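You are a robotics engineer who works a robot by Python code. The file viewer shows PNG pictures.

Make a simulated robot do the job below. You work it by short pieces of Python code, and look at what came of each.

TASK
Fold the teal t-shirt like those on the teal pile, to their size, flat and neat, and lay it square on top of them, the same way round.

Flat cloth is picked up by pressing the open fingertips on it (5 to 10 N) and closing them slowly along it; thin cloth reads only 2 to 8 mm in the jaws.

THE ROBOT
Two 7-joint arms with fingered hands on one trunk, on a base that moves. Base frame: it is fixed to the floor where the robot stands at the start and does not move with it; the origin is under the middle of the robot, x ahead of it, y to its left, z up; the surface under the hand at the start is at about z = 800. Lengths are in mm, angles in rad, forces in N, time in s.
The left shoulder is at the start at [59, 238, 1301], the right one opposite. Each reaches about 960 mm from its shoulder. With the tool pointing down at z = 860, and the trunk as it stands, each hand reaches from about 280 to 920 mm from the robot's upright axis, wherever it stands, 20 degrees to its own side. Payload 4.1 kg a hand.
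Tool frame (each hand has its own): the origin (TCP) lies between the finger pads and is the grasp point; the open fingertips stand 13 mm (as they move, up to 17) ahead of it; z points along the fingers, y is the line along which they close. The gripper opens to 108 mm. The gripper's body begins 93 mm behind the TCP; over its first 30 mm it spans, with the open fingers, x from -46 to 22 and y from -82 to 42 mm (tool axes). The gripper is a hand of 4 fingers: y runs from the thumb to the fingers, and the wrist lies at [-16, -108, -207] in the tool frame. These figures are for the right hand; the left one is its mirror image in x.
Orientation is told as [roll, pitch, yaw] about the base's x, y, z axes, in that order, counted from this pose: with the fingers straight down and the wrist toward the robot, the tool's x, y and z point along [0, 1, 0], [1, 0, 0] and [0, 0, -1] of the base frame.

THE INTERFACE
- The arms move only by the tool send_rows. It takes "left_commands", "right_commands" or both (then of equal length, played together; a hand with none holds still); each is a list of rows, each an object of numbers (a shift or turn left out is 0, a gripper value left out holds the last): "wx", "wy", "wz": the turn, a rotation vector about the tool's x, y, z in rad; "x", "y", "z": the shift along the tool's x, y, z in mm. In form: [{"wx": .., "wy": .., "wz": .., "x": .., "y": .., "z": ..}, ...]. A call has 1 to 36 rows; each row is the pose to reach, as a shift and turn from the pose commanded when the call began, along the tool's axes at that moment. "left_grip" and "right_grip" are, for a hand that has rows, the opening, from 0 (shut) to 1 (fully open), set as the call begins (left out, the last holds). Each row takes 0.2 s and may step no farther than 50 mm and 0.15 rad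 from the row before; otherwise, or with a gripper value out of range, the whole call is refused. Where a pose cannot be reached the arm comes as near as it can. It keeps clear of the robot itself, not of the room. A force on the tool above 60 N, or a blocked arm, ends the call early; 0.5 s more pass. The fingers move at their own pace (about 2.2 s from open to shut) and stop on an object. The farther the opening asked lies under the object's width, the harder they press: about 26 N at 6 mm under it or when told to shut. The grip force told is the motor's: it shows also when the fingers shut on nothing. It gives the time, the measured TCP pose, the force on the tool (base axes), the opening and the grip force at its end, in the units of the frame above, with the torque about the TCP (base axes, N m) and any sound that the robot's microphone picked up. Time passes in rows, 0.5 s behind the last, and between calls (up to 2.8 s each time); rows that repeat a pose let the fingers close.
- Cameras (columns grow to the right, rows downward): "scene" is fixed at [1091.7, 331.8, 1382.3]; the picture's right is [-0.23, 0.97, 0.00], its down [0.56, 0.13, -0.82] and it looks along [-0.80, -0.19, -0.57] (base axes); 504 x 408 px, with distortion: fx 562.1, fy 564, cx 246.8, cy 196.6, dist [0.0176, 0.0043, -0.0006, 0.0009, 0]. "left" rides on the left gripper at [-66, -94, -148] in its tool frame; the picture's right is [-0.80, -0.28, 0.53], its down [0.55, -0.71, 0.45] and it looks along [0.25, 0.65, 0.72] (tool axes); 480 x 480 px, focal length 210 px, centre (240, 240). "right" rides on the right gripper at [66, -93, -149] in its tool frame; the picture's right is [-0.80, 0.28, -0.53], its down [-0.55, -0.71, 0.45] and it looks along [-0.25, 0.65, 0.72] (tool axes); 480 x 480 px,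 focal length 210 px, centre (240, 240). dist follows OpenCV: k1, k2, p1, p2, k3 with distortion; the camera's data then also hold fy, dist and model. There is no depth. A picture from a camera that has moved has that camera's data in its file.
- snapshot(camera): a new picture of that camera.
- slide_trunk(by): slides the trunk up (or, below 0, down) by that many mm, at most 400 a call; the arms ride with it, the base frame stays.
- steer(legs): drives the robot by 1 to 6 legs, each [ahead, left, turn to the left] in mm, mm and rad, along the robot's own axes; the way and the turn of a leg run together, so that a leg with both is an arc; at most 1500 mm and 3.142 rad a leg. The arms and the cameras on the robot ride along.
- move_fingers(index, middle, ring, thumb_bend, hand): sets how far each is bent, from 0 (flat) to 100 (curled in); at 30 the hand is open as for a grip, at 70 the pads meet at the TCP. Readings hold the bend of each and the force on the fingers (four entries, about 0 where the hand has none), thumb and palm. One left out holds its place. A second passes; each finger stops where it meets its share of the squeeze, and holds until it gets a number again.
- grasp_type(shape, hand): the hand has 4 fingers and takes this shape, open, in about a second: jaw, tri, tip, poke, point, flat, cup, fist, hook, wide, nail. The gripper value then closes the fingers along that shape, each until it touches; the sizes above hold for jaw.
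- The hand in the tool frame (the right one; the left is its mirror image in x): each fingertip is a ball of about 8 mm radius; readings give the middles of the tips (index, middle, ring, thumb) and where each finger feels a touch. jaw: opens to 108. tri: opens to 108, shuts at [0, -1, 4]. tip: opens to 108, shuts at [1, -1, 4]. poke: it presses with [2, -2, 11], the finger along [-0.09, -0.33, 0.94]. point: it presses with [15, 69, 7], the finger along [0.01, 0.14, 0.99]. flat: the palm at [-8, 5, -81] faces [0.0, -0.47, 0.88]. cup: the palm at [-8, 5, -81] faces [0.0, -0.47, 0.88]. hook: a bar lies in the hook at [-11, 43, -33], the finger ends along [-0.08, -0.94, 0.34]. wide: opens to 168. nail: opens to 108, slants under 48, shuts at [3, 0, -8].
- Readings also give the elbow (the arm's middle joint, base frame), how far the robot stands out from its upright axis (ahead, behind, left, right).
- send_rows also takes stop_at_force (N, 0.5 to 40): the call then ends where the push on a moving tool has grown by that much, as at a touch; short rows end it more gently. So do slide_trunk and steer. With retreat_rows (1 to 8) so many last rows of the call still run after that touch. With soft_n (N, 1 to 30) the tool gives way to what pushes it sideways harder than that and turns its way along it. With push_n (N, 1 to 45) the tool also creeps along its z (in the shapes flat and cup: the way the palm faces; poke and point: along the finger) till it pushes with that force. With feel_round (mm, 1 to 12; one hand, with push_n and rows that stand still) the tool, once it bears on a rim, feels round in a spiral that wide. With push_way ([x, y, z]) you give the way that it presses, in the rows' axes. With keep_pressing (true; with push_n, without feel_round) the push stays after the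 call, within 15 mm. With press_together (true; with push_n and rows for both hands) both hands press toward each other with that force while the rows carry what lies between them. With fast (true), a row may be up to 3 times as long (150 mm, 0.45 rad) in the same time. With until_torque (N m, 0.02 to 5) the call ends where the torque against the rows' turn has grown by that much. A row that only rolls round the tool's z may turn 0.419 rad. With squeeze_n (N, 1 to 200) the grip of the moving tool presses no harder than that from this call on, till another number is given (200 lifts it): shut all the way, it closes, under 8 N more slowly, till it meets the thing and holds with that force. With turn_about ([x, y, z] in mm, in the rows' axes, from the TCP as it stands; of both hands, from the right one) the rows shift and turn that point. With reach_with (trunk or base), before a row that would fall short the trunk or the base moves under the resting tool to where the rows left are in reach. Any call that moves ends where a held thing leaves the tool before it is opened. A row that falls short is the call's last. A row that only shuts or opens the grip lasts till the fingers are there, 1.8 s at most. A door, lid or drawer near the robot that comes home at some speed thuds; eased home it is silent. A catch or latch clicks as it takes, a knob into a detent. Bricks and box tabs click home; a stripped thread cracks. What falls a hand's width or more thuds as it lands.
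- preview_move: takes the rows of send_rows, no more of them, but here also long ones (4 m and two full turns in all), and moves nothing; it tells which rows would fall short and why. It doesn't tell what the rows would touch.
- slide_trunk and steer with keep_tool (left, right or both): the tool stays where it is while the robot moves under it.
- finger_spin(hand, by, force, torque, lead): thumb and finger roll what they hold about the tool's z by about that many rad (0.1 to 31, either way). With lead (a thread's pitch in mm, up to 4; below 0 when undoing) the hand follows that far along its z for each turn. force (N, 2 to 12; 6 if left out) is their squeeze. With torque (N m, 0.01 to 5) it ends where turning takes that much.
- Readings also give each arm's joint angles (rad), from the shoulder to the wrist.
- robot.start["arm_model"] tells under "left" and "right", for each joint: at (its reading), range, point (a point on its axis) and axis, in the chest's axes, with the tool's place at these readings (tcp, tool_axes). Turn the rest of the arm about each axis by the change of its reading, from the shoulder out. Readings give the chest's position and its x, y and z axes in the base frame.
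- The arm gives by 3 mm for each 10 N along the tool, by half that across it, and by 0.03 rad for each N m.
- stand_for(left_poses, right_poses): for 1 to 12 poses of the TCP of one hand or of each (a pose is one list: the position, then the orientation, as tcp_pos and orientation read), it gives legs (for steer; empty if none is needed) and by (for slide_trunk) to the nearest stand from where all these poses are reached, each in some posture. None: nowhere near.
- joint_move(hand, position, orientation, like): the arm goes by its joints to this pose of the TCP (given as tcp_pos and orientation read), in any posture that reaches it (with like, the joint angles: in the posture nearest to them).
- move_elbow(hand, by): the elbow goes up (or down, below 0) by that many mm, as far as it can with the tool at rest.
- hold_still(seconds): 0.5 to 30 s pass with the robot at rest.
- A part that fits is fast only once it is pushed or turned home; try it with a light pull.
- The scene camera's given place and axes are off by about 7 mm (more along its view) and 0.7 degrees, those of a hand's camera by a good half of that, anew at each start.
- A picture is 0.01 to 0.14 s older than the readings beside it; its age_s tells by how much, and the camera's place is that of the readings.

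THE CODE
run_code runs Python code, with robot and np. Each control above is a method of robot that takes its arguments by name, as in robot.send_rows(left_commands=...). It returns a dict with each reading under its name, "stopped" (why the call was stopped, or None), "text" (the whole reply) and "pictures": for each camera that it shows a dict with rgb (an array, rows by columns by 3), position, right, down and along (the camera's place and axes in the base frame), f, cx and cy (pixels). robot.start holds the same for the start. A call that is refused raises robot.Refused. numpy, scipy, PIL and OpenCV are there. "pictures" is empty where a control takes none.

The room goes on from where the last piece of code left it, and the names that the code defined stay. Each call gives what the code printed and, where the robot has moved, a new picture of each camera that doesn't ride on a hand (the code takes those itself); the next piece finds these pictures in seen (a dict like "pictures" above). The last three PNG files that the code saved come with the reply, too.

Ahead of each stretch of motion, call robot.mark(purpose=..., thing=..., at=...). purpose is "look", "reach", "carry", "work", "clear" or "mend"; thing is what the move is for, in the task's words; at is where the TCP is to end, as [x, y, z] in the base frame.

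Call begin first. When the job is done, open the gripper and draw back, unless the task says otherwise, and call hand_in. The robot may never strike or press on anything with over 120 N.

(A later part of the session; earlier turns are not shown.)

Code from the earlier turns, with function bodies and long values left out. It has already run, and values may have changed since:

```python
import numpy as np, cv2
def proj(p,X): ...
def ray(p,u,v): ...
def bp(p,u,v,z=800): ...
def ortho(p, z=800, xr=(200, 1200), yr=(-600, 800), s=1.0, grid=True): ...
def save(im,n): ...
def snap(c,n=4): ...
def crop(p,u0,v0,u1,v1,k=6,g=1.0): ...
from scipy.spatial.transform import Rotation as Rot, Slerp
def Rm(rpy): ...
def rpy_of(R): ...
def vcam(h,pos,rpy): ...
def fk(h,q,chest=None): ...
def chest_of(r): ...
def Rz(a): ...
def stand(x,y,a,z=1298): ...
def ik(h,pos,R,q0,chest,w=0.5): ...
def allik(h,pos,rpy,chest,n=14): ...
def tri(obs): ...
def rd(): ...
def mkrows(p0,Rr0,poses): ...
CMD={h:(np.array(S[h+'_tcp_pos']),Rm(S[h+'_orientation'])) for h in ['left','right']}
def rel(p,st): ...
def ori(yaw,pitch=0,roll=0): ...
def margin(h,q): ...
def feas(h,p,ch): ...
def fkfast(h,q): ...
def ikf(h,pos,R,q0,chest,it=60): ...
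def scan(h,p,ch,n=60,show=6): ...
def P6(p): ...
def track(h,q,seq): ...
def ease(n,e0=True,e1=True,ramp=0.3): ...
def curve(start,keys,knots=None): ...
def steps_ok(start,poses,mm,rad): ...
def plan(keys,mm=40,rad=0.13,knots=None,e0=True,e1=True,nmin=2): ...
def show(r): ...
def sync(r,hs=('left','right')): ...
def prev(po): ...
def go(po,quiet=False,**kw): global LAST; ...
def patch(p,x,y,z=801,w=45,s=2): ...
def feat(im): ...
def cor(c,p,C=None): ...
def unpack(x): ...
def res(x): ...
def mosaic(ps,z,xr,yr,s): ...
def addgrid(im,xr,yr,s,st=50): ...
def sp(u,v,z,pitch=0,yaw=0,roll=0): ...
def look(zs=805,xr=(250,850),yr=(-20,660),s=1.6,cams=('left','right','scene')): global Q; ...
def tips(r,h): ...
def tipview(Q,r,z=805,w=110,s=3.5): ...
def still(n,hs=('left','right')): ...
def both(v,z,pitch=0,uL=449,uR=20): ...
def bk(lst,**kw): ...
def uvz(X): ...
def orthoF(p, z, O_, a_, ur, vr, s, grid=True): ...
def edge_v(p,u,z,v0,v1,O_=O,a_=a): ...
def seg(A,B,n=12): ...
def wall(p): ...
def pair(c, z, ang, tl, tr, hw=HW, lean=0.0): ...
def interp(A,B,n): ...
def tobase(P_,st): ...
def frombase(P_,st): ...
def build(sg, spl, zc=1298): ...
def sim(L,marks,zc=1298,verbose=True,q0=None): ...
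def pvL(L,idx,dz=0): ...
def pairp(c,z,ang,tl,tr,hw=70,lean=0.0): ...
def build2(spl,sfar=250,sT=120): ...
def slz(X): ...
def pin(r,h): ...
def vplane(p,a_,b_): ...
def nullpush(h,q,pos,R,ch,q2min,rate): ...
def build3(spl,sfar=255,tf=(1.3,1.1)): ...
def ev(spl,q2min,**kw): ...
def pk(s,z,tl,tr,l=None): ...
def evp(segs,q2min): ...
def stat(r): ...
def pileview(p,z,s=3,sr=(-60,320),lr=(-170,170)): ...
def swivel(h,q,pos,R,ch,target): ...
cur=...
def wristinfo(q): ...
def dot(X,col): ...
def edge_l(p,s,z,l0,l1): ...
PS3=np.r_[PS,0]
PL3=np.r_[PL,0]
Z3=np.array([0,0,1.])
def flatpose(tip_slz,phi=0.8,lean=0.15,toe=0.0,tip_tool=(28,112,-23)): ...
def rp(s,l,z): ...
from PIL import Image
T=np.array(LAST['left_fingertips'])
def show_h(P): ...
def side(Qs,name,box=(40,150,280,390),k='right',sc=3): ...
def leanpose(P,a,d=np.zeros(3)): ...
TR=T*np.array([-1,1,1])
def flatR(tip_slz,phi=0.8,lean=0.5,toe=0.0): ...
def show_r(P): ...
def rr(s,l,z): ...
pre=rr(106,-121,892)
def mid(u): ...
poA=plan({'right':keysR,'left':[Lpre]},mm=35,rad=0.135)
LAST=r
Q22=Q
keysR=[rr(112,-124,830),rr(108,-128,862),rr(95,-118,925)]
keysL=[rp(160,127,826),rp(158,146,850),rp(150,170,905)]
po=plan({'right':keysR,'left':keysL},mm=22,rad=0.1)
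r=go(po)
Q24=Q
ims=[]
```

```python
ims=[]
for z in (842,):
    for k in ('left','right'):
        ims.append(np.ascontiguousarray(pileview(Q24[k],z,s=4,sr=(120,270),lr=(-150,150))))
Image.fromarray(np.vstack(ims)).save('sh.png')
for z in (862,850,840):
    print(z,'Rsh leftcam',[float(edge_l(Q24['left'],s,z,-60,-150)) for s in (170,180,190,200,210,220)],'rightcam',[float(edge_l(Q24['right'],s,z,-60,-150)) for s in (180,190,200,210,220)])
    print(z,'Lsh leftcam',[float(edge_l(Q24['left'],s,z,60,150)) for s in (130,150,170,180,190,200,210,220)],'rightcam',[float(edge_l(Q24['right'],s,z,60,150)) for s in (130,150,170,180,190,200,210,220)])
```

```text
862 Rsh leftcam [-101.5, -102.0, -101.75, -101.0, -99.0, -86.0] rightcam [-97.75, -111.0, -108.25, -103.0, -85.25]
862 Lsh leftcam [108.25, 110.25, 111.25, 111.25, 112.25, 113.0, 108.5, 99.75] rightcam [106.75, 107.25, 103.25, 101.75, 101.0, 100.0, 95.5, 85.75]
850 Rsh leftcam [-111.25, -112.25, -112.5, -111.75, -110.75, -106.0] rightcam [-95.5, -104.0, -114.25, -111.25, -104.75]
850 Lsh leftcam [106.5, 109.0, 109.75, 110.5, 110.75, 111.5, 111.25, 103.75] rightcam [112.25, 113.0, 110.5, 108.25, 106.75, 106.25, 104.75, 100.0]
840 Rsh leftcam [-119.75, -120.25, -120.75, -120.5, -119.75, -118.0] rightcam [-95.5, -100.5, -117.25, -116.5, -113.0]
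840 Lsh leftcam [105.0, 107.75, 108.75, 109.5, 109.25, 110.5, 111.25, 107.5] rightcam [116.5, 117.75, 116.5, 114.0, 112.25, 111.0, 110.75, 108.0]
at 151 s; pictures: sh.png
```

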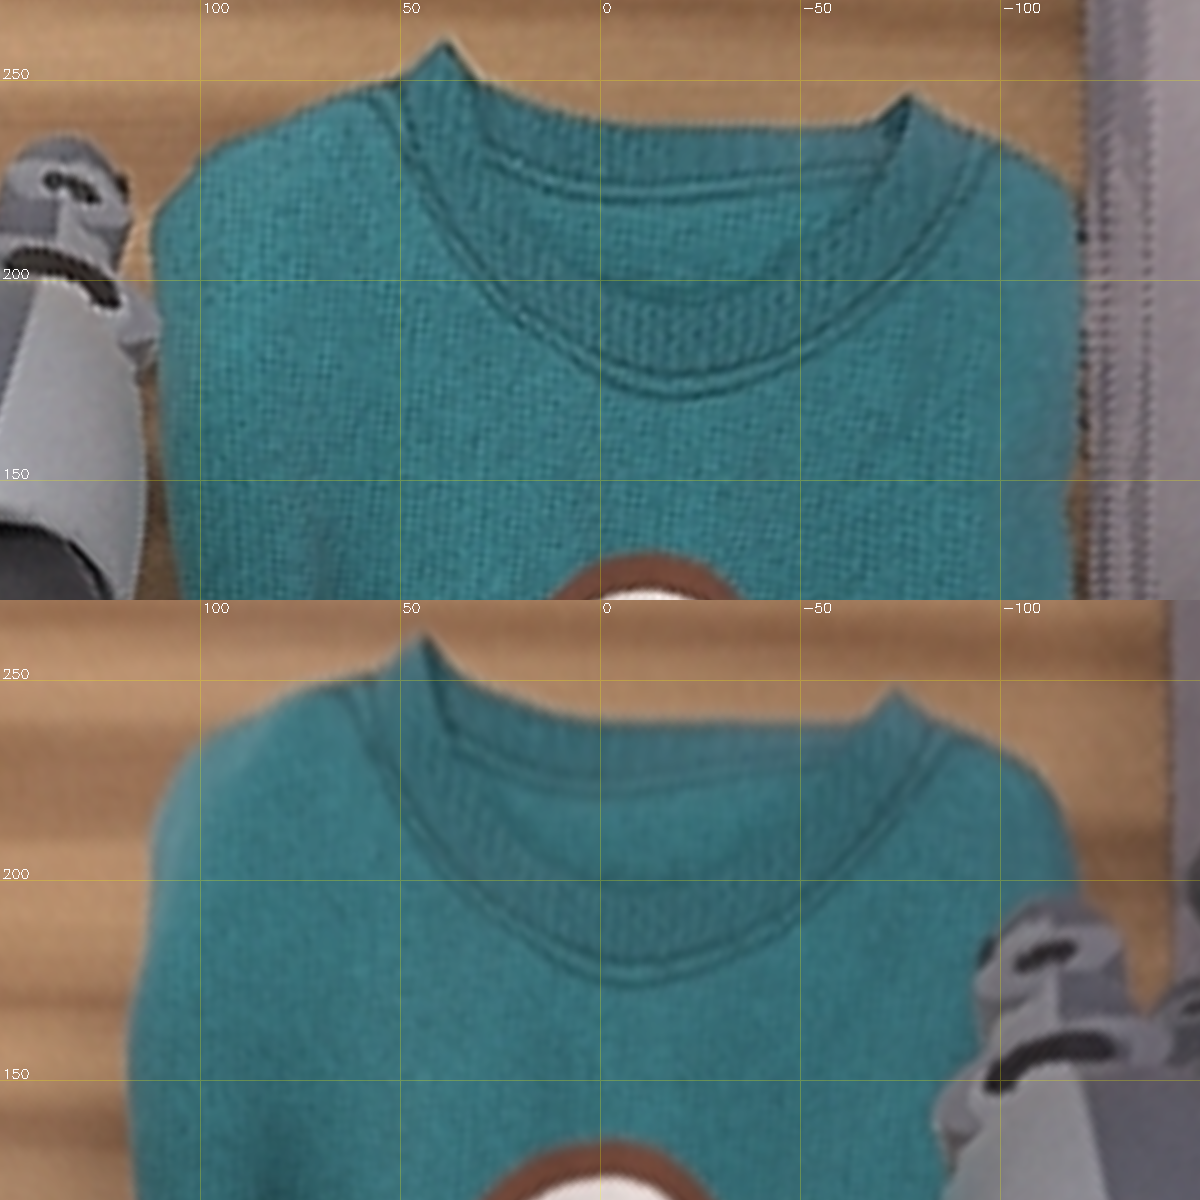

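```python
keysR=[rr(170,-125,895),rr(194,-130,868),rr(198,-129,843),rr(198,-119,829),rr(198,-108,823)]
keysL=[rp(180,150,882),rp(194,134,858),rp(197,125,840),rp(197,116,828),rp(197,108,822)]
print(evp([('p',(a,b_)) for a,b_ in zip(keysL,keysR)],0.12))
po=plan({'right':keysR,'left':keysL},mm=16,rad=0.1)
for (p,R),(pl,Rl) in zip(po['right'],po['left']):
    tp=np.array([slz(p+R@t) for t in TR]);w=p+R@np.array([-16,-108,-207]);wl=pl+Rl@np.array([16,-108,-207])
    cr=p+R@np.array([66,-93,-149]);cl=pl+Rl@np.array([-66,-94,-148])
    print(tp[2],slz(pl+Rl@T[2]),'wrist wall',round(wall(w)),'knuck',min(slz(p+R@np.array([x,42,-123]))[1] for x in (-46,22)),'cam-cam',round(np.linalg.norm(cr-cl)),'w-w',round(np.linalg.norm(w-wl)))
prev(po)
show_r(keysR[-1]);show_h(keysL[-1])
```

```text
{'left': '0/1.33 0/1.16 0/1.07 0/0.99 0/0.93', 'right': '0/0.77/w144 5/0.43/w176 32/0.61/w152 38/0.58/w155 38/0.56/w164'}
[  99.7 -118.2  924.4] [152.1 169.6 904.4] wrist wall 92 knuck -133.2 cam-cam 169 w-w 255
[ 109.6 -118.8  922.6] [157.4 166.6 901.4] wrist wall 91 knuck -133.7 cam-cam 165 w-w 252
[ 123.2 -119.8  918.9] [164.5 162.3 896.7] wrist wall 90 knuck -134.7 cam-cam 160 w-w 247
[ 137.3 -121.1  913.5] [171.5 157.4 891. ] wrist wall 89 knuck -136.0 cam-cam 155 w-w 242
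[ 150.4 -122.5  907.1] [177.8 152.5 884.8] wrist wall 88 knuck -137.4 cam-cam 150 w-w 238
[ 162.6 -124.   899.9] [183.4 147.5 878. ] wrist wall 86 knuck -138.9 cam-cam 145 w-w 233
[ 174.1 -125.7  892.1] [188.5 142.2 870.4] wrist wall 84 knuck -140.6 cam-cam 140 w-w 229
[ 185.7 -128.1  881.6] [192.4 137.  862.3] wrist wall 82 knuck -143.1 cam-cam 137 w-w 225
[ 193.6 -129.9  869.4] [194.8 132.3 853.6] wrist wall 80 knuck -144.9 cam-cam 133 w-w 222
[ 196.8 -129.9  855. ] [196.3 127.9 844.3] wrist wall 80 knuck -144.9 cam-cam 129 w-w 218
[ 198.  -128.4  840.6] [196.7 122.6 835.5] wrist wall 82 knuck -143.3 cam-cam 122 w-w 211
[ 198.  -119.8  829.7] [196.6 116.6 828.3] wrist wall 90 knuck -134.7 cam-cam 108 w-w 197
[ 198.  -112.1  824.7] [196.6 111.5 824.3] wrist wall 98 knuck -127.0 cam-cam 96 w-w 184
[ 198. -108.  823.] [196.6 108.9 822.7] wrist wall 102 knuck -122.9 cam-cam 89 w-w 177
14 rows ['right hand would fall short: row 9, 10, 11, 12, 13, 14 (row 9: the arm is stretched; short by 7.0 mm and 0.0 rad; the last pose is in reach with the trunk moved by -100.0 mm; with reach_with the robot looks for a place from which the rows are in reach)']
  idx [[230.9, -99.8, 854.0], [210.8, -88.5, 873.2], [190.8, -77.3, 892.5]]
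  mid [[220.9, -108.3, 831.6], [200.9, -97.1, 850.9], [180.8, -85.8, 870.2]]
  ring [[198.0, -108.0, 823.0], [177.9, -96.7, 842.3], [157.9, -85.5, 861.5]]
  thumb [[203.2, -62.6, 878.2]]
  wrist [  19.8  -56.6 1034.1] wall 102 cam [ 112.8  -17.5 1045.1] knuckle worst [[113.3, -122.9, 902.5], [163.0, -111.2, 947.5]]
idx [array([230.5, 102.2, 852.9]), array([210.7,  97.3, 874.9]), array([190.9,  92.4, 897. ])]
mid [array([220. , 107.8, 829.9]), array([200.2, 102.9, 852. ]), array([180.4,  98. , 874. ])]
ring [array([196.6, 108.9, 822.7]), array([176.8, 104. , 844.7]), array([157. ,  99.1, 866.7])]
thumb [array([200.5,  73.9, 885.1])]
at 151 s; pictures: scene
```

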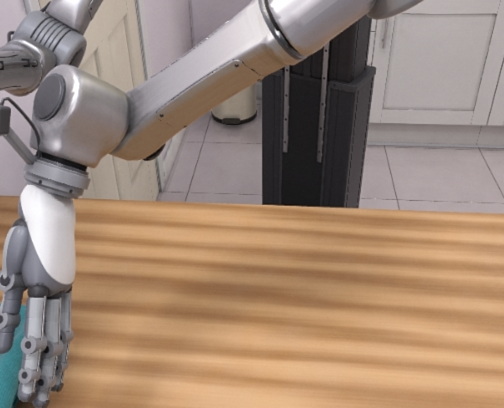

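```python
print(cur)
def ev2(keys,h,dz,q=None):
    q=np.array(LAST[h+'_joint angles']) if q is None else q;P_=CMD[h];out=[];z0=0
    for k,z1 in zip(keys,dz):
        E=0;W=999
        for i,pp in enumerate(interp(P_,k,6)):
            ch=stand(*cur[:3]);ch=(ch[0]+(z0+(z1-z0)*(i+1)/6)*Z3,ch[1])
            q,e,el=ikf(h,pp[0],pp[1],q,ch)
            if h=='right': q=nullpush(h,q,pp[0],pp[1],ch,0.15,0.07);el=ch[0]+ch[1]@fkfast(h,q)[2][3]
            E=max(E,e);W=min(W,wall(el))
        P_=k;z0=z1;out.append(f'{E:.0f}/{q[3]:.2f}/w{W:.0f}/z{el[2]:.0f}')
    return ' '.join(out),q.round(2)
for phi,toe in ((0.8,0.15),(0.95,0.13),(1.05,0.12)):
    for dz in (-80,-120,-160):
        f_=lambda s,l,z: flatR((s,l,z),phi,0.40,toe)
        ks=[f_(190,-129,872-dz),f_(190,-129,872),f_(195,-129,843),f_(195,-108,823)]
        print(phi,dz,ev2(ks,'right',[0,dz,dz,dz]))
    show_r(f_(195,-108,823))
```

```text
(-9.2, 166.3, -0.335)
0.8 -80 ('0/0.72/w142/z1157 0/0.72/w170/z1077 0/0.58/w171/z1089 0/0.61/w175/z1079', array([ 1.14,  0.15, -0.71,  0.61,  0.86, -0.77,  1.42]))
0.8 -120 ('0/0.80/w141/z1165 0/0.80/w162/z1045 0/0.69/w164/z1047 0/0.73/w171/z1036', array([ 1.12,  0.15, -0.55,  0.73,  0.72, -0.91,  1.42]))
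0.8 -160 ('0/0.86/w140/z1178 0/0.86/w156/z1018 0/0.77/w157/z1016 0/0.80/w166/z1001', array([ 1.13,  0.15, -0.46,  0.8 ,  0.65, -1.02,  1.43]))
  idx [[227.9, -99.8, 854.0], [207.8, -88.5, 873.2], [187.8, -77.3, 892.5]]
  mid [[217.9, -108.3, 831.6], [197.9, -97.1, 850.9], [177.8, -85.8, 870.2]]
  ring [[195.0, -108.0, 823.0], [174.9, -96.7, 842.3], [154.9, -85.5, 861.5]]
  thumb [[200.2, -62.6, 878.2]]
  wrist [  16.8  -56.6 1034.1] wall 102 cam [ 109.8  -17.5 1045.1] knuckle worst [[110.3, -122.9, 902.5], [160.0, -111.2, 947.5]]
0.95 -80 ('0/0.91/w141/z1115 0/0.91/w153/z1035 0/0.79/w154/z1038 0/0.80/w164/z1029', array([ 0.98,  0.15, -0.49,  0.8 ,  0.71, -0.75,  1.26]))
0.95 -120 ('0/0.99/w140/z1124 0/0.99/w145/z1004 0/0.90/w146/z1003 0/0.90/w155/z990', array([ 0.98,  0.16, -0.43,  0.9 ,  0.65, -0.86,  1.29]))
0.95 -160 ('0/1.04/w137/z1137 0/1.04/w139/z977 0/0.97/w140/z973 0/0.98/w148/z959', array([ 1.  ,  0.18, -0.41,  0.98,  0.64, -0.95,  1.33]))
  idx [[222.6, -96.8, 857.9], [199.3, -86.9, 874.0], [176.0, -77.0, 890.1]]
  mid [[216.5, -106.4, 834.7], [193.2, -96.5, 850.7], [169.8, -86.6, 866.8]]
  ring [[195.0, -108.0, 823.0], [171.7, -98.1, 839.1], [148.4, -88.2, 855.2]]
  thumb [[189.1, -61.5, 877.2]]
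  wrist [ -13.9  -68.  1006.7] wall 91 cam [  73.5  -21.4 1029.2] knuckle worst [[101.6, -128.5, 890.7], [143.6, -112.3, 941.6]]
1.05 -80 ('0/0.98/w140/z1096 0/0.98/w145/z1016 0/0.87/w146/z1019 0/0.86/w156/z1008', array([ 0.91,  0.15, -0.43,  0.86,  0.73, -0.69,  1.13]))
1.05 -120 ('0/1.06/w137/z1105 0/1.06/w137/z985 0/0.97/w139/z983 0/0.97/w147/z971', array([ 0.92,  0.18, -0.42,  0.97,  0.69, -0.78,  1.2 ]))
1.05 -160 ('0/1.12/w131/z1116 0/1.12/w131/z956 0/1.04/w132/z952 0/1.05/w140/z939', array([ 0.93,  0.2 , -0.4 ,  1.05,  0.67, -0.87,  1.25]))
  idx [[218.7, -95.1, 860.1], [193.6, -86.2, 873.9], [168.4, -77.3, 887.6]]
  mid [[215.2, -105.2, 836.6], [190.1, -96.3, 850.3], [164.9, -87.5, 864.1]]
  ring [[195.0, -108.0, 823.0], [169.9, -99.1, 836.8], [144.7, -90.2, 850.5]]
  thumb [[182.0, -61.4, 875.8]]
  wrist [-31.5 -76.6 986.3] wall 82 cam [  51.1  -25.6 1016.1] knuckle worst [[96.9, -132.5, 882.2], [133.2, -113.7, 936.5]]
at 151 s; pictures: none, as the robot has not moved
```

```python
def r2(s,l,z): return flatR((s,l,z),0.88,0.40,0.16)
kR=r2(190,-128,974);kL=rp(191,136,966)
print(ev2([kR,r2(190,-128,874),r2(196,-128,843),r2(196,-108,823)],'right',[0,-100,-100,-100]))
print(ev2([kL,rp(191,136,866),rp(197,125,840),rp(197,108,822)],'left',[0,-100,-100,-100]))
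show_r(r2(190,-128,874))
po=plan({'right':[kR],'left':[kL]},mm=28,rad=0.1)
pr=prev(po)
if 'every row is in reach' in pr['text']:
    robot.mark(purpose='reach',thing='teal t-shirt (its shoulders)',at=r2(190,-128,874)[0].round().tolist())
    r=go(po)
    print(wall(r['right_elbow']),r['chest position'])
    r=robot.slide_trunk(by=-100);LAST=r;show(r);sync(r)
    print([slz(x) for x in tips(r,'right')],[slz(x) for x in tips(r,'left')],wall(r['right_elbow']),r['chest position'])
    look();Q25=Q
```

```text
('0/0.88/w141/z1135 0/0.88/w158/z1035 0/0.76/w160/z1038 0/0.77/w169/z1029', array([ 1.04,  0.15, -0.53,  0.77,  0.68, -0.82,  1.39]))
('0/1.38/w613/z1321 0/1.38/w613/z1221 0/1.29/w597/z1199 0/1.19/w576/z1182', array([ 1.48,  0.43, -1.87,  1.19,  0.88, -0.81, -2.91]))
  idx [[220.4, -118.8, 907.2], [198.7, -107.7, 924.8], [177.1, -96.7, 942.4]]
  mid [[212.2, -127.8, 884.3], [190.6, -116.7, 901.9], [168.9, -105.7, 919.5]]
  ring [[190.0, -128.0, 874.0], [168.4, -117.0, 891.6], [146.7, -105.9, 909.2]]
  thumb [[190.3, -81.9, 928.8]]
  wrist [  -4.2  -78.2 1071. ] wall 81 cam [  87.   -37.  1088.2] knuckle worst [[100.1, -143.9, 947.4], [146.1, -130.7, 995.6]]
5 rows ['every row is in reach']
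t 152.8 stopped None
left [812.1, -70.8, 1033.1] [-0.876, 0.579, 0.937] F [-0.5, -1.2, -1.0] open 0.0 gf 0.2 elb [535.0, 306.0, 1325.0] q [1.55, 0.58, -1.86, 1.42, 0.86, -0.88, -2.86]
right [824.5, -143.1, 1016.9] [0.848, 0.342, -0.78] F [-1.7, 1.1, -1.8] open 103.7 gf 0.1 elb [321.0, -190.0, 1131.0] q [1.04, 0.18, -0.4, 0.92, 0.62, -0.99, 1.36]
157.22 [-1.6, 165.8, 1298.4]
t 154.6 stopped None
left [811.0, -71.1, 935.1] [-0.878, 0.579, 0.937] F [0.0, -0.4, 0.4] open 0.0 gf 0.2 elb [535.0, 306.0, 1225.0] q [1.54, 0.58, -1.85, 1.42, 0.86, -0.89, -2.87]
right [823.6, -142.9, 918.0] [0.85, 0.342, -0.78] F [-0.7, 1.8, -0.8] open 103.7 gf 0.1 elb [321.0, -192.0, 1033.0] q [1.04, 0.18, -0.42, 0.93, 0.63, -0.99, 1.37]
[array([ 220.7, -116.6,  908.3]), array([ 213.4, -120.6,  882.3]), array([ 190.6, -127.9,  873.9]), array([190.9, -81.6, 928.6])] [array([224.4, 129.9, 900.9]), array([214.5, 133.6, 876.5]), array([190.4, 136.3, 868.9]), array([194.2, 101.5, 931.4])] 155.23999999999998 [-2.6, 166.0, 1199.2]
at 155 s; pictures: scene, hands.png
```

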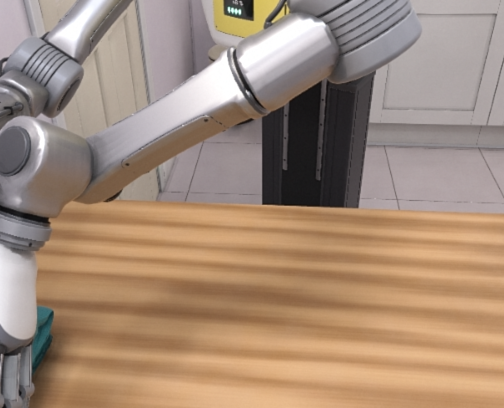

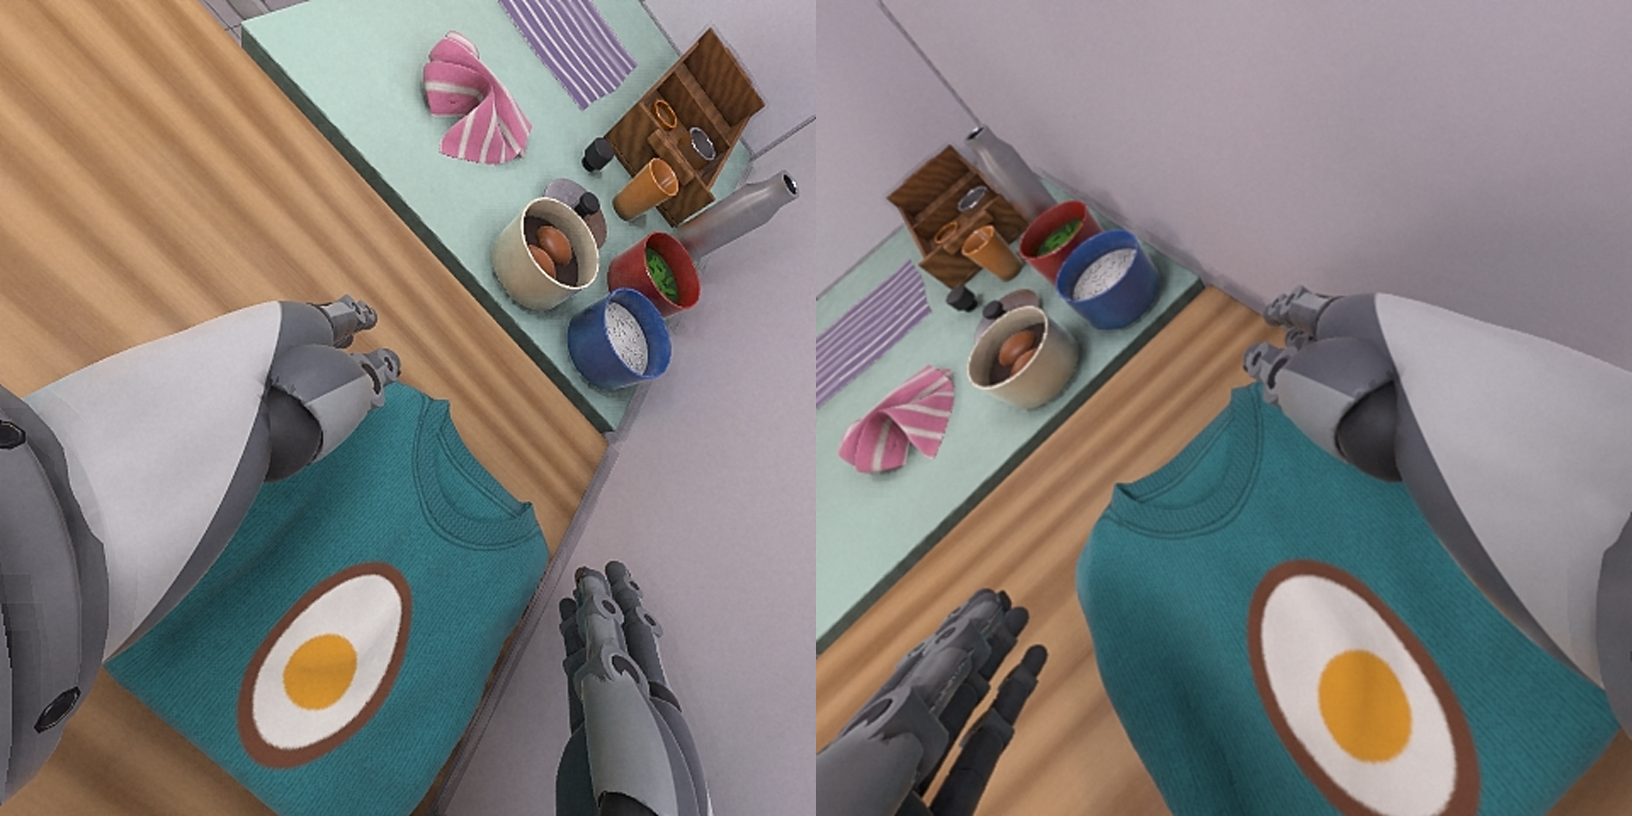

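```python
for k in ('right_fingertips','right_finger forces','right_bend','left_fingertips','left_finger forces','left_bend'): print(k,LAST[k])
print(LAST['text'][:300])
# overlay predicted tips on left camera
im=Q25['left']['rgb'].copy();im=cv2.resize(im,None,fx=4,fy=4,interpolation=cv2.INTER_CUBIC)
for X in tips(LAST,'right'):
    u=proj(Q25['left'],X);cv2.circle(im,(int(u[0]*4+1.5),int(u[1]*4+1.5)),5,(255,0,0),-1)
Image.fromarray(im[1100:1920,1100:1920]).save('rt.png')
# wall corner triangulation (counter corner at the wall)
print(tri([(Q25['left'],609/1.7,433/1.7),(Q25['right'],(1203-816)/1.7,283/1.7)]))
print(slz(tri([(Q25['left'],609/1.7,433/1.7),(Q25['right'],(1203-816)/1.7,283/1.7)])[0]))
```

```text
right_fingertips [[12.6, 104.0, -26.1], [-11.6, 111.5, -15.9], [-34.4, 106.8, -25.8], [13.8, 53.9, -30.4]]
right_finger forces [0.1, 0.1, 0.0, 0.0, 0.0, 0.1]
right_bend [0.0, 1.0, 0.0, 30.0]
left_fingertips [[-13.0, 104.2, -27.0], [10.7, 113.9, -19.9], [34.1, 105.7, -25.4], [-14.0, 52.8, -30.2]]
left_finger forces [0.0, 0.1, 0.1, 0.1, 0.1, 0.0]
left_bend [0.0, 0.0, 0.0, 30.0]
clock: 154.6
left_tcp_pos: [811.0, -71.1, 935.1]
left_orientation: [-0.878, 0.579, 0.937]
left_wrist_force: [0.0, -0.4, 0.4]
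left_ft_torque: [0.01, -0.04, -0.04]
left_opening: 0.0
left_finger_force: 0.2
left_shape: flat
left_bend: [0.0, 0.0, 0.0, 30.0]
left_finger forces: [0.0, 0.1, 0.1, 0.1, 0.1, 0
(array([1095.25234484, -239.92461439,  789.34338709]), [[-0.5, 0.2], [-0.3, -0.5]])
[ 420.5 -158.3  789.3]
at 155 s; pictures: rt.png
```

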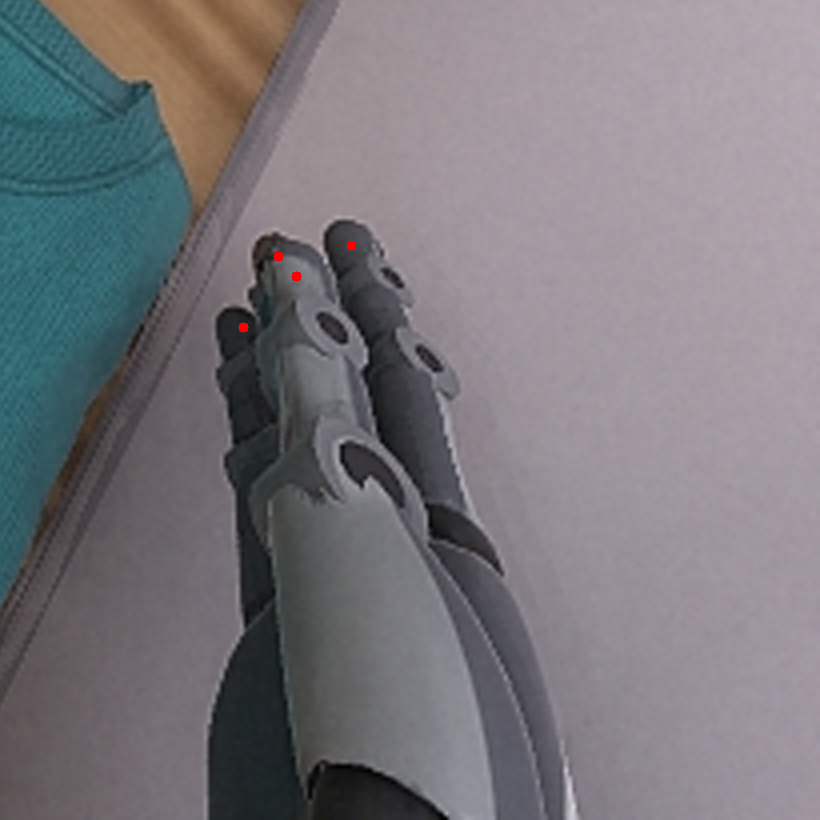

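```python
keysR=[r2(194,-130,858),r2(196,-128,841),r2(196,-119,829),r2(196,-109,824)]
keysL=[rp(195,131,853),rp(197,124,839),rp(197,116,828),rp(197,108,822)]
po=plan({'right':keysR,'left':keysL},mm=8,rad=0.1)
pr=prev(po)
if 'every row is in reach' in pr['text']:
    robot.mark(purpose='work',thing='teal t-shirt (square its shoulders with the pile)',at=keysR[-1][0].round().tolist())
    r=go(po,stop_at_force=8)
    print([slz(x) for x in tips(r,'right')],[slz(x) for x in tips(r,'left')],r['right_finger forces'],r['left_finger forces'],'elbow wall',wall(r['right_elbow']))
    look();Q26=Q
```

```text
10 rows ['every row is in reach']
t 157.7 stopped None
left [822.0, -96.4, 886.6] [-0.871, 0.574, 0.944] F [-0.4, 4.6, 0.0] open 0.0 gf 0.1 elb [526.0, 263.0, 1192.0] q [1.51, 0.44, -1.91, 1.22, 0.88, -0.8, -2.87]
right [828.8, -126.4, 867.4] [0.843, 0.335, -0.796] F [1.6, -5.6, 1.2] open 103.7 gf 0.0 elb [323.0, -169.0, 1023.0] q [1.03, 0.12, -0.44, 0.8, 0.59, -0.86, 1.37]
[array([ 226.9, -101.8,  858.5]), array([ 218.4, -111. ,  834.5]), array([ 194.7, -116.8,  825.8]), array([197.5, -66.2, 878.5])] [array([231.6, 103.8, 853. ]), array([222.1, 111.5, 829.7]), array([197.5, 112.7, 821. ]), array([201.4,  75. , 883.3])] [0.0, 0.2, 0.1, 0.0, 0.0, 0.0] [0.0, 0.1, 0.0, 0.0, 0.0, 0.0] elbow wall 177.73
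at 158 s; pictures: scene, hands.png
```

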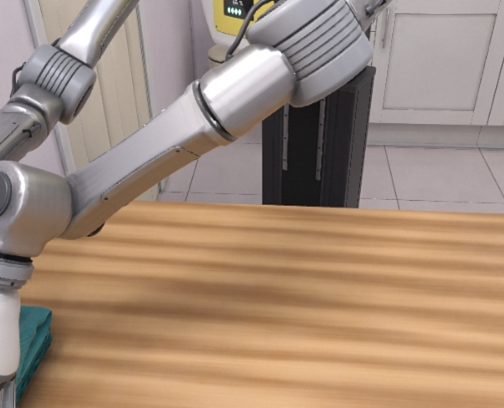

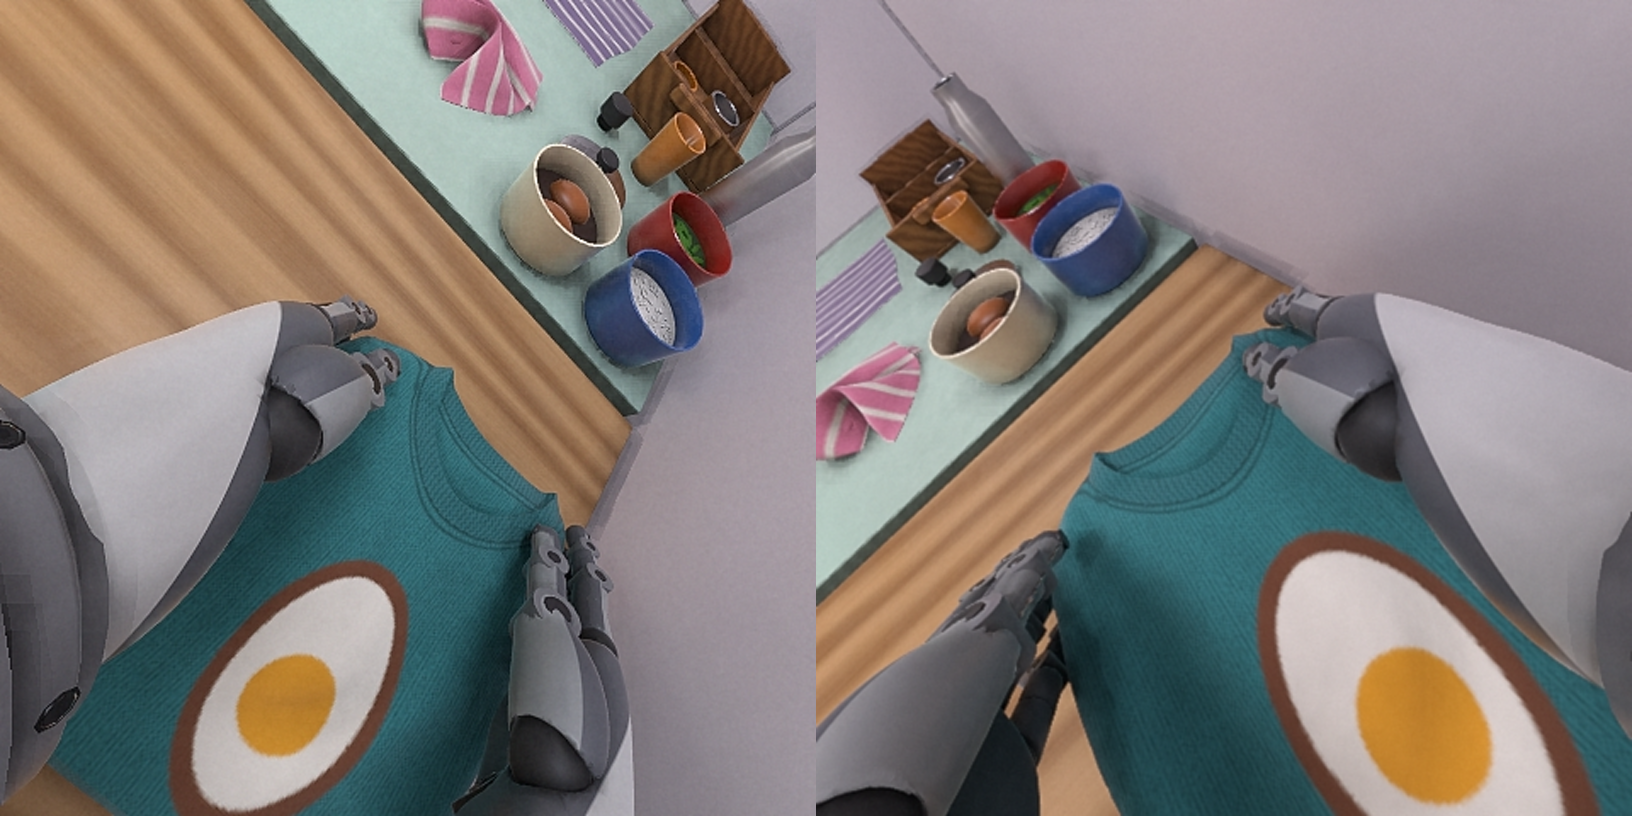

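```python
r=LAST
for h,k in (('left',keysL[-1]),('right',keysR[-1])):
    p=np.array(r[h+'_tcp_pos']);R=Rm(r[h+'_orientation'])
    F=np.array(r[h+'_wrist_force']);M=np.array(r[h+'_ft_torque'])
    print(h,'dTCP',(slz(p)-slz(k[0])).round(1),'drot',Rot.from_matrix(R@k[1].T).as_rotvec().round(3),'F',F,'M',M,'tips',r[h+'_fingertips'],r[h+'_bend'])
    x=np.cross(F,M)/(F@F)*1000;print('  lever',x.round(),slz(p+x))
    sg=1 if h=='right' else -1
    print('  cam',slz(p+R@np.array([66*sg,-93,-149])),'wrist',slz(p+R@np.array([-16*sg,-108,-207])))
print(r['text'])
Image.fromarray(Q26['scene']['rgb'][:300,:200]).resize((800,1200),Image.LANCZOS).save('sc.png')
```

```text
left dTCP [ 1.   1.2 -2. ] drot [0.004 0.001 0.   ] F [-0.4  4.6  0. ] M [-0.06  0.02 -0.05] tips [[-13.0, 104.2, -27.0], [10.2, 116.0, -23.3], [34.5, 107.1, -27.2], [-14.0, 52.8, -30.2]] [0.0, 0.0, 0.0, 30.0]
  lever [-11.  -1.  13.] [158.8  22.  899.2]
  cam [ 119.    72.  1060.1] wrist [  30.6  120.3 1046.9]
right dTCP [ 1.2 -2.3 -0.5] drot [-0.012  0.002 -0.007] F [ 1.6 -5.6  1.2] M [-0.04 -0.08  0.4 ] tips [[12.6, 104.0, -26.1], [-11.9, 114.1, -20.7], [-35.3, 108.0, -30.0], [13.8, 53.9, -30.4]] [0.0, 1.0, 0.0, 30.0]
  lever [-61. -19. -10.] [109.4 -20.1 857.4]
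  cam [  94.8  -17.8 1038.1] wrist [   3.3  -58.6 1021.7]
clock: 157.7
left_tcp_pos: [822.0, -96.4, 886.6]
left_orientation: [-0.871, 0.574, 0.944]
left_wrist_force: [-0.4, 4.6, 0.0]
left_ft_torque: [-0.06, 0.02, -0.05]
left_opening: 0.0
left_finger_force: 0.1
left_shape: flat
left_bend: [0.0, 0.0, 0.0, 30.0]
left_finger forces: [0.0, 0.1, 0.0, 0.0, 0.0, 0.0]
left_fingertips: [[-13.0, 104.2, -27.0], [10.2, 116.0, -23.3], [34.5, 107.1, -27.2], [-14.0, 52.8, -30.2]]
left_joint angles: [1.506, 0.44, -1.913, 1.22, 0.883, -0.805, -2.869]
left_elbow: [526.0, 263.0, 1192.0]
right_tcp_pos: [828.8, -126.4, 867.4]
right_orientation: [0.843, 0.335, -0.796]
right_wrist_force: [1.6, -5.6, 1.2]
right_ft_torque: [-0.04, -0.08, 0.4]
right_opening: 103.7
right_finger_force: 0.0
right_shape: flat
right_bend: [0.0, 1.0, 0.0, 30.0]
right_finger forces: [0.0, 0.2, 0.1, 0.0, 0.0, 0.0]
right_fingertips: [[12.6, 104.0, -26.1], [-11.9, 114.1, -20.7], [-35.3, 108.0, -30.0], [13.8, 53.9, -30.4]]
right_joint angles: [1.026, 0.122, -0.443, 0.801, 0.593, -0.864, 1.368]
right_elbow: [323.0, -169.0, 1023.0]
left joints allow a turn about the tool's z of: [2.618, -0.524]
right joints allow a turn about the tool's z of: [0.349, -0.698]
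trunk travel left (down, up): [-705.0, 235.0]
robot x, y, heading: [-9.2, 166.3, -0.335]
stands out: [990.0, 290.0, 350.0, 310.0]
chest position: [-2.6, 165.9, 1198.7]
chest axes: [[0.9441, -0.3297, -0.0054], [0.3297, 0.9441, -0.0001], [0.0051, -0.0017, 1.0]]
at 158 s; pictures: sc.png
```

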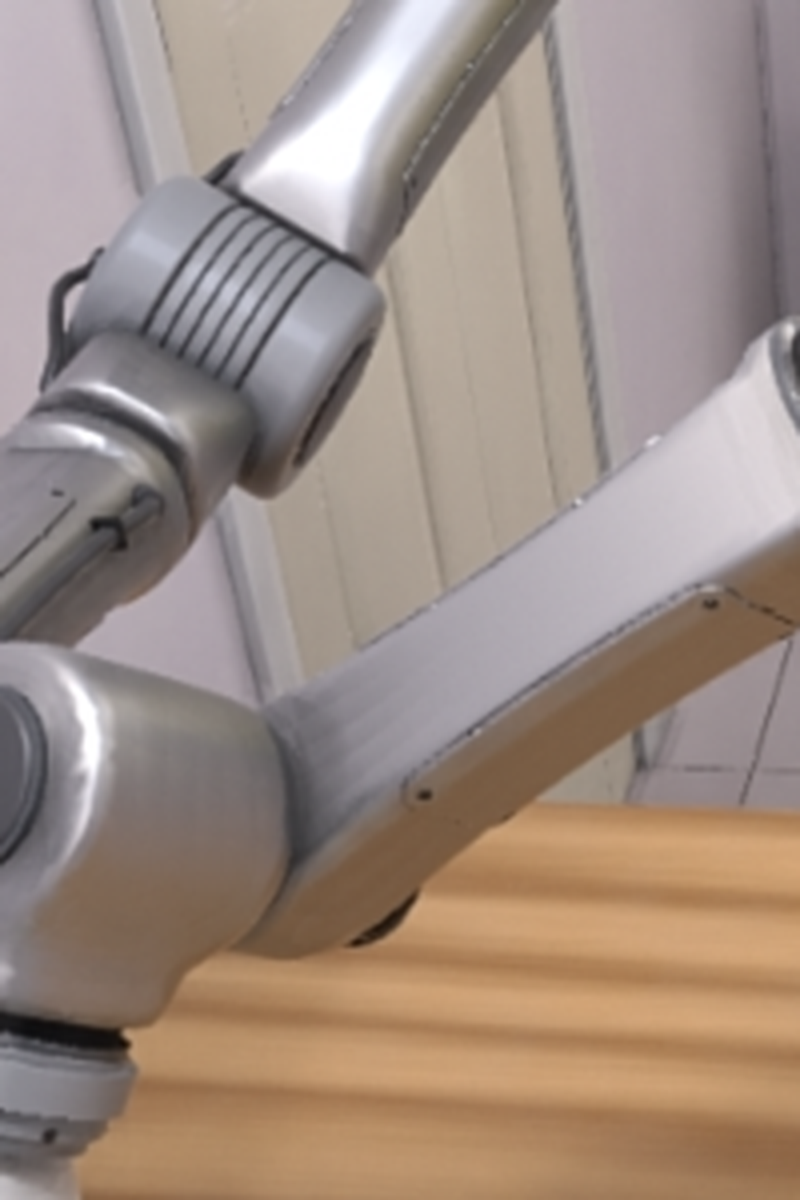

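```python
keysR=[r2(196,-125,830),r2(190,-129,862),r2(160,-112,945)]
keysL=[rp(197,127,826),rp(192,146,852),rp(160,172,925)]
po=plan({'right':keysR,'left':keysL},mm=24,rad=0.1)
print([slz(p+R@TR[2]).tolist() for p,R in po['right']])
print(ev2(keysR,'right',[-100,-100,-100]))
pr=prev(po)
robot.mark(purpose='clear',thing='teal t-shirt',at=keysR[-1][0].round().tolist())
r=go(po)
print('elbow wall',wall(r['right_elbow']))
look();Q27=Q
for z in (862,850,840):
    print(z,'R leftcam',[float(edge_l(Q27['left'],s,z,-60,-150)) for s in range(10,230,20)])
    print(z,'L rightcam',[float(edge_l(Q27['right'],s,z,60,150)) for s in range(10,230,20)])
print(slz(Q27['left']['position']),slz(Q27['right']['position']))
ims=[]
for q,k in ((Q27,'left'),(Q27,'right')):
    im=np.ascontiguousarray(pileview(q[k],850,s=2)).copy()
    cv2.rectangle(im,(int((170-99)*2),int((320-246)*2)),(int((170+98)*2),640),(255,0,0),1)
    ims.append(im)
Image.fromarray(np.hstack(ims)).save('ortho6.png')
```

```text
[[196.2, -119.3, 826.3], [194.7, -127.5, 838.5], [190.2, -129.0, 861.2], [185.2, -127.9, 880.9], [179.0, -125.5, 900.5], [171.6, -121.3, 919.6], [163.8, -115.4, 937.2], [160.0, -112.0, 945.0]]
('2/0.85/w105/z1118 0/0.97/w83/z1137 0/1.30/w37/z1185', array([ 1.39,  0.65, -1.44,  1.3 ,  1.11, -0.64,  2.07]))
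8 rows ['every row is in reach']
t 160.1 stopped None
left [776.8, -39.1, 990.4] [-0.876, 0.578, 0.937] F [0.0, 1.3, -2.0] open 0.0 gf 0.1 elb [533.1, 346.0, 1287.0] q [1.68, 0.72, -1.9, 1.68, 0.88, -0.94, -2.77]
right [792.4, -132.7, 987.9] [0.848, 0.344, -0.791] F [0.7, -0.2, -1.9] open 103.7 gf 0.0 elb [308.0, -213.0, 1023.0] q [1.0, 0.23, -0.39, 1.23, 0.58, -1.22, 1.5]
elbow wall 136.27
862 R leftcam [-94.0, -98.25, -102.25, -105.0, -107.25, -105.0, -103.5, -100.75, -100.25, -98.0, -96.0]
862 L rightcam [99.25, 98.25, 98.25, 98.25, 100.0, 102.75, 105.0, 105.5, 103.0, 101.25, 94.0]
850 R leftcam [-103.5, -108.25, -112.0, -114.75, -117.25, -115.0, -113.75, -111.0, -109.75, -108.75, -105.75]
850 L rightcam [104.5, 103.25, 103.25, 103.0, 105.0, 107.5, 110.0, 111.0, 108.75, 106.75, 101.75]
840 R leftcam [-111.5, -116.75, -120.25, -60.0, -125.25, -123.25, -122.0, -119.25, -117.5, -117.25, -113.75]
840 L rightcam [108.75, 107.25, 107.25, 107.0, 109.0, 111.5, 114.0, 115.5, 113.75, 111.0, 108.0]
[  78.4  137.9 1159.2] [  59.1  -20.7 1151.8]
at 160 s; pictures: scene, hands.png, ortho6.png
```

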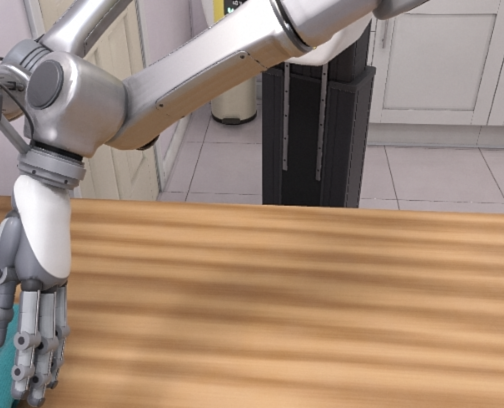

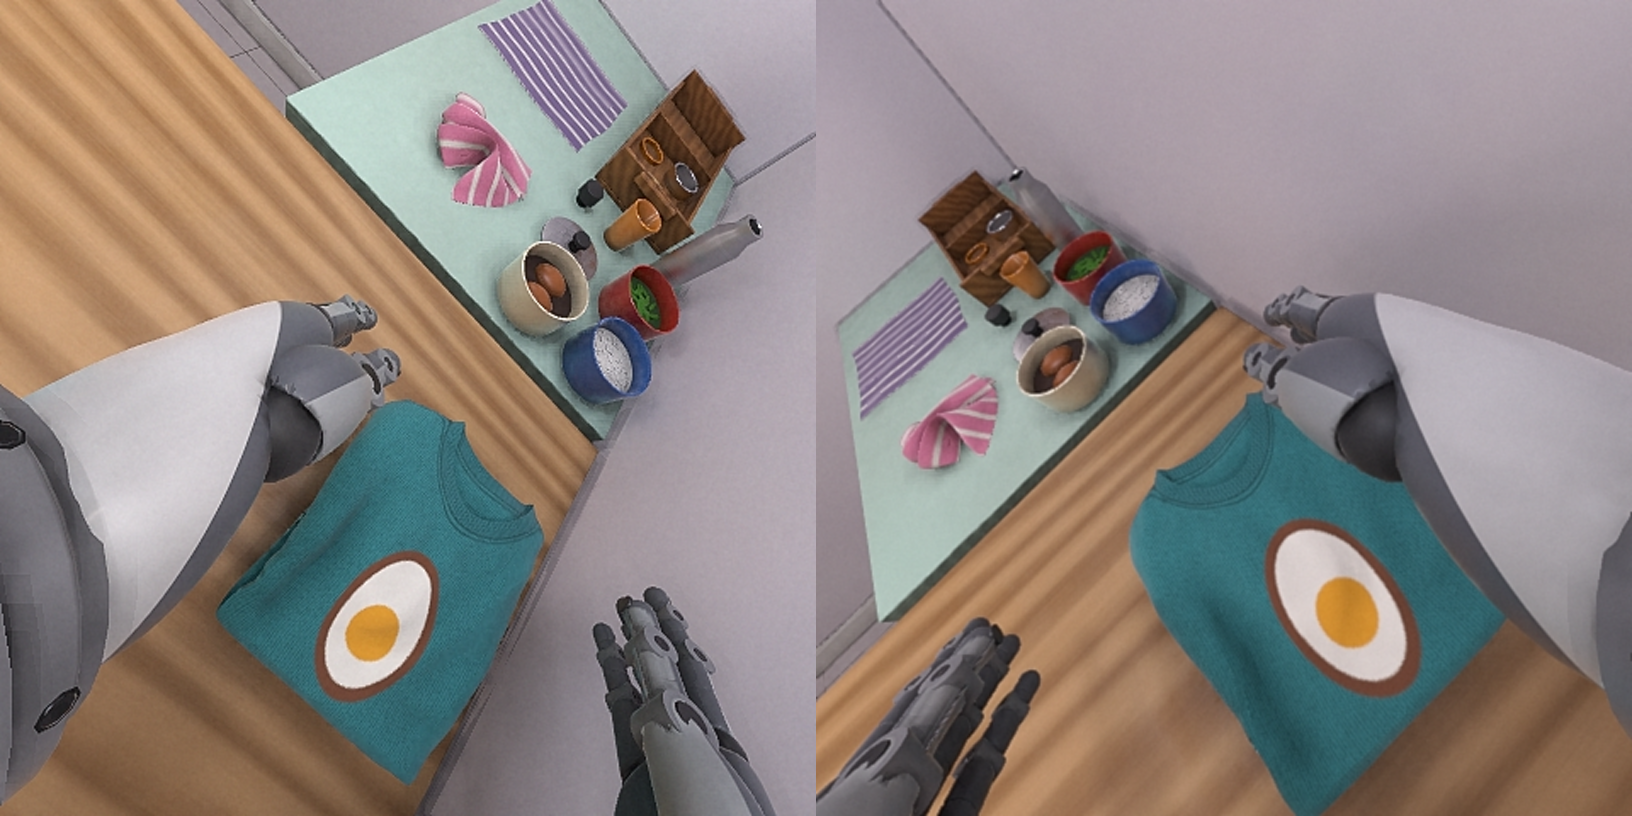

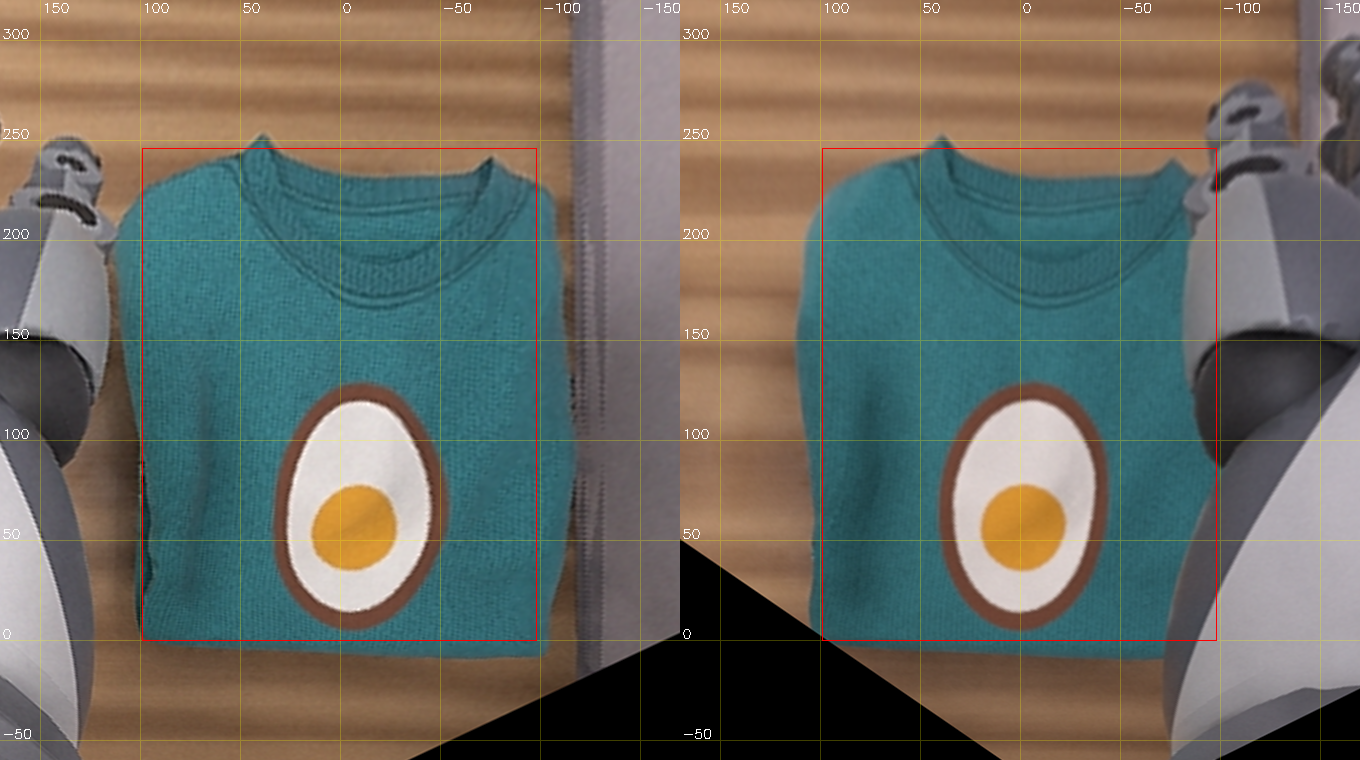

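```python
def ev3(keys,h,dz,dP=np.zeros(3)):
    q=np.array(LAST[h+'_joint angles']);P_=(CMD[h][0]+dP,CMD[h][1]);out=[]
    ch=stand(*cur[:3]);ch=(ch[0]+dz*Z3,ch[1])
    for k in keys:
        E=0;W=999
        for pp in interp(P_,k,10):
            q,e,el=ikf(h,pp[0],pp[1],q,ch)
            if h=='right': q=nullpush(h,q,pp[0],pp[1],ch,0.15,0.07);el=ch[0]+ch[1]@fkfast(h,q)[2][3]
            E=max(E,e);W=min(W,wall(el))
        P_=k;out.append(f'{E:.0f}/{q[3]:.2f}/w{W:.0f}/z{el[2]:.0f}')
    return ' '.join(out),q.round(2)
up=130*Z3
for back,left_ in ((80,90),(120,130),(150,180)):
    kR=(CMD['right'][0]+up-back*PS3+left_*PL3,CMD['right'][1])
    kL=(CMD['left'][0]+up-(back+20)*PS3+(left_+40)*PL3,CMD['left'][1])
    print(back,left_,ev3([kR],'right',30,up),ev3([kL],'left',30,up),kR[0].round(),kL[0].round())
```

```text
80 90 ('0/1.67/w139/z1084', array([ 0.8 ,  0.19, -0.45,  1.67,  0.42, -1.43,  1.69])) ('0/2.23/w667/z1433', array([ 1.65,  1.02, -1.96,  2.23,  0.62, -1.13, -2.54])) [ 700.  -54. 1119.] [ 659.   76. 1122.]
120 130 ('0/1.85/w139/z1060', array([ 0.72,  0.16, -0.5 ,  1.85,  0.35, -1.53,  1.76])) ('0/2.40/w671/z1433', array([ 1.63,  1.1 , -1.99,  2.4 ,  0.53, -1.21, -2.48])) [ 655.  -20. 1119.] [ 614.  110. 1122.]
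150 180 ('0/1.97/w140/z1050', array([ 0.69,  0.15, -0.61,  1.97,  0.29, -1.6 ,  1.88])) ('1/2.51/w676/z1530', array([ 2.01,  1.04, -2.57,  2.51,  0.29, -1.03, -2.11])) [ 619.   25. 1119.] [ 577.  155. 1122.]
at 160 s; pictures: none, as the robot has not moved
```

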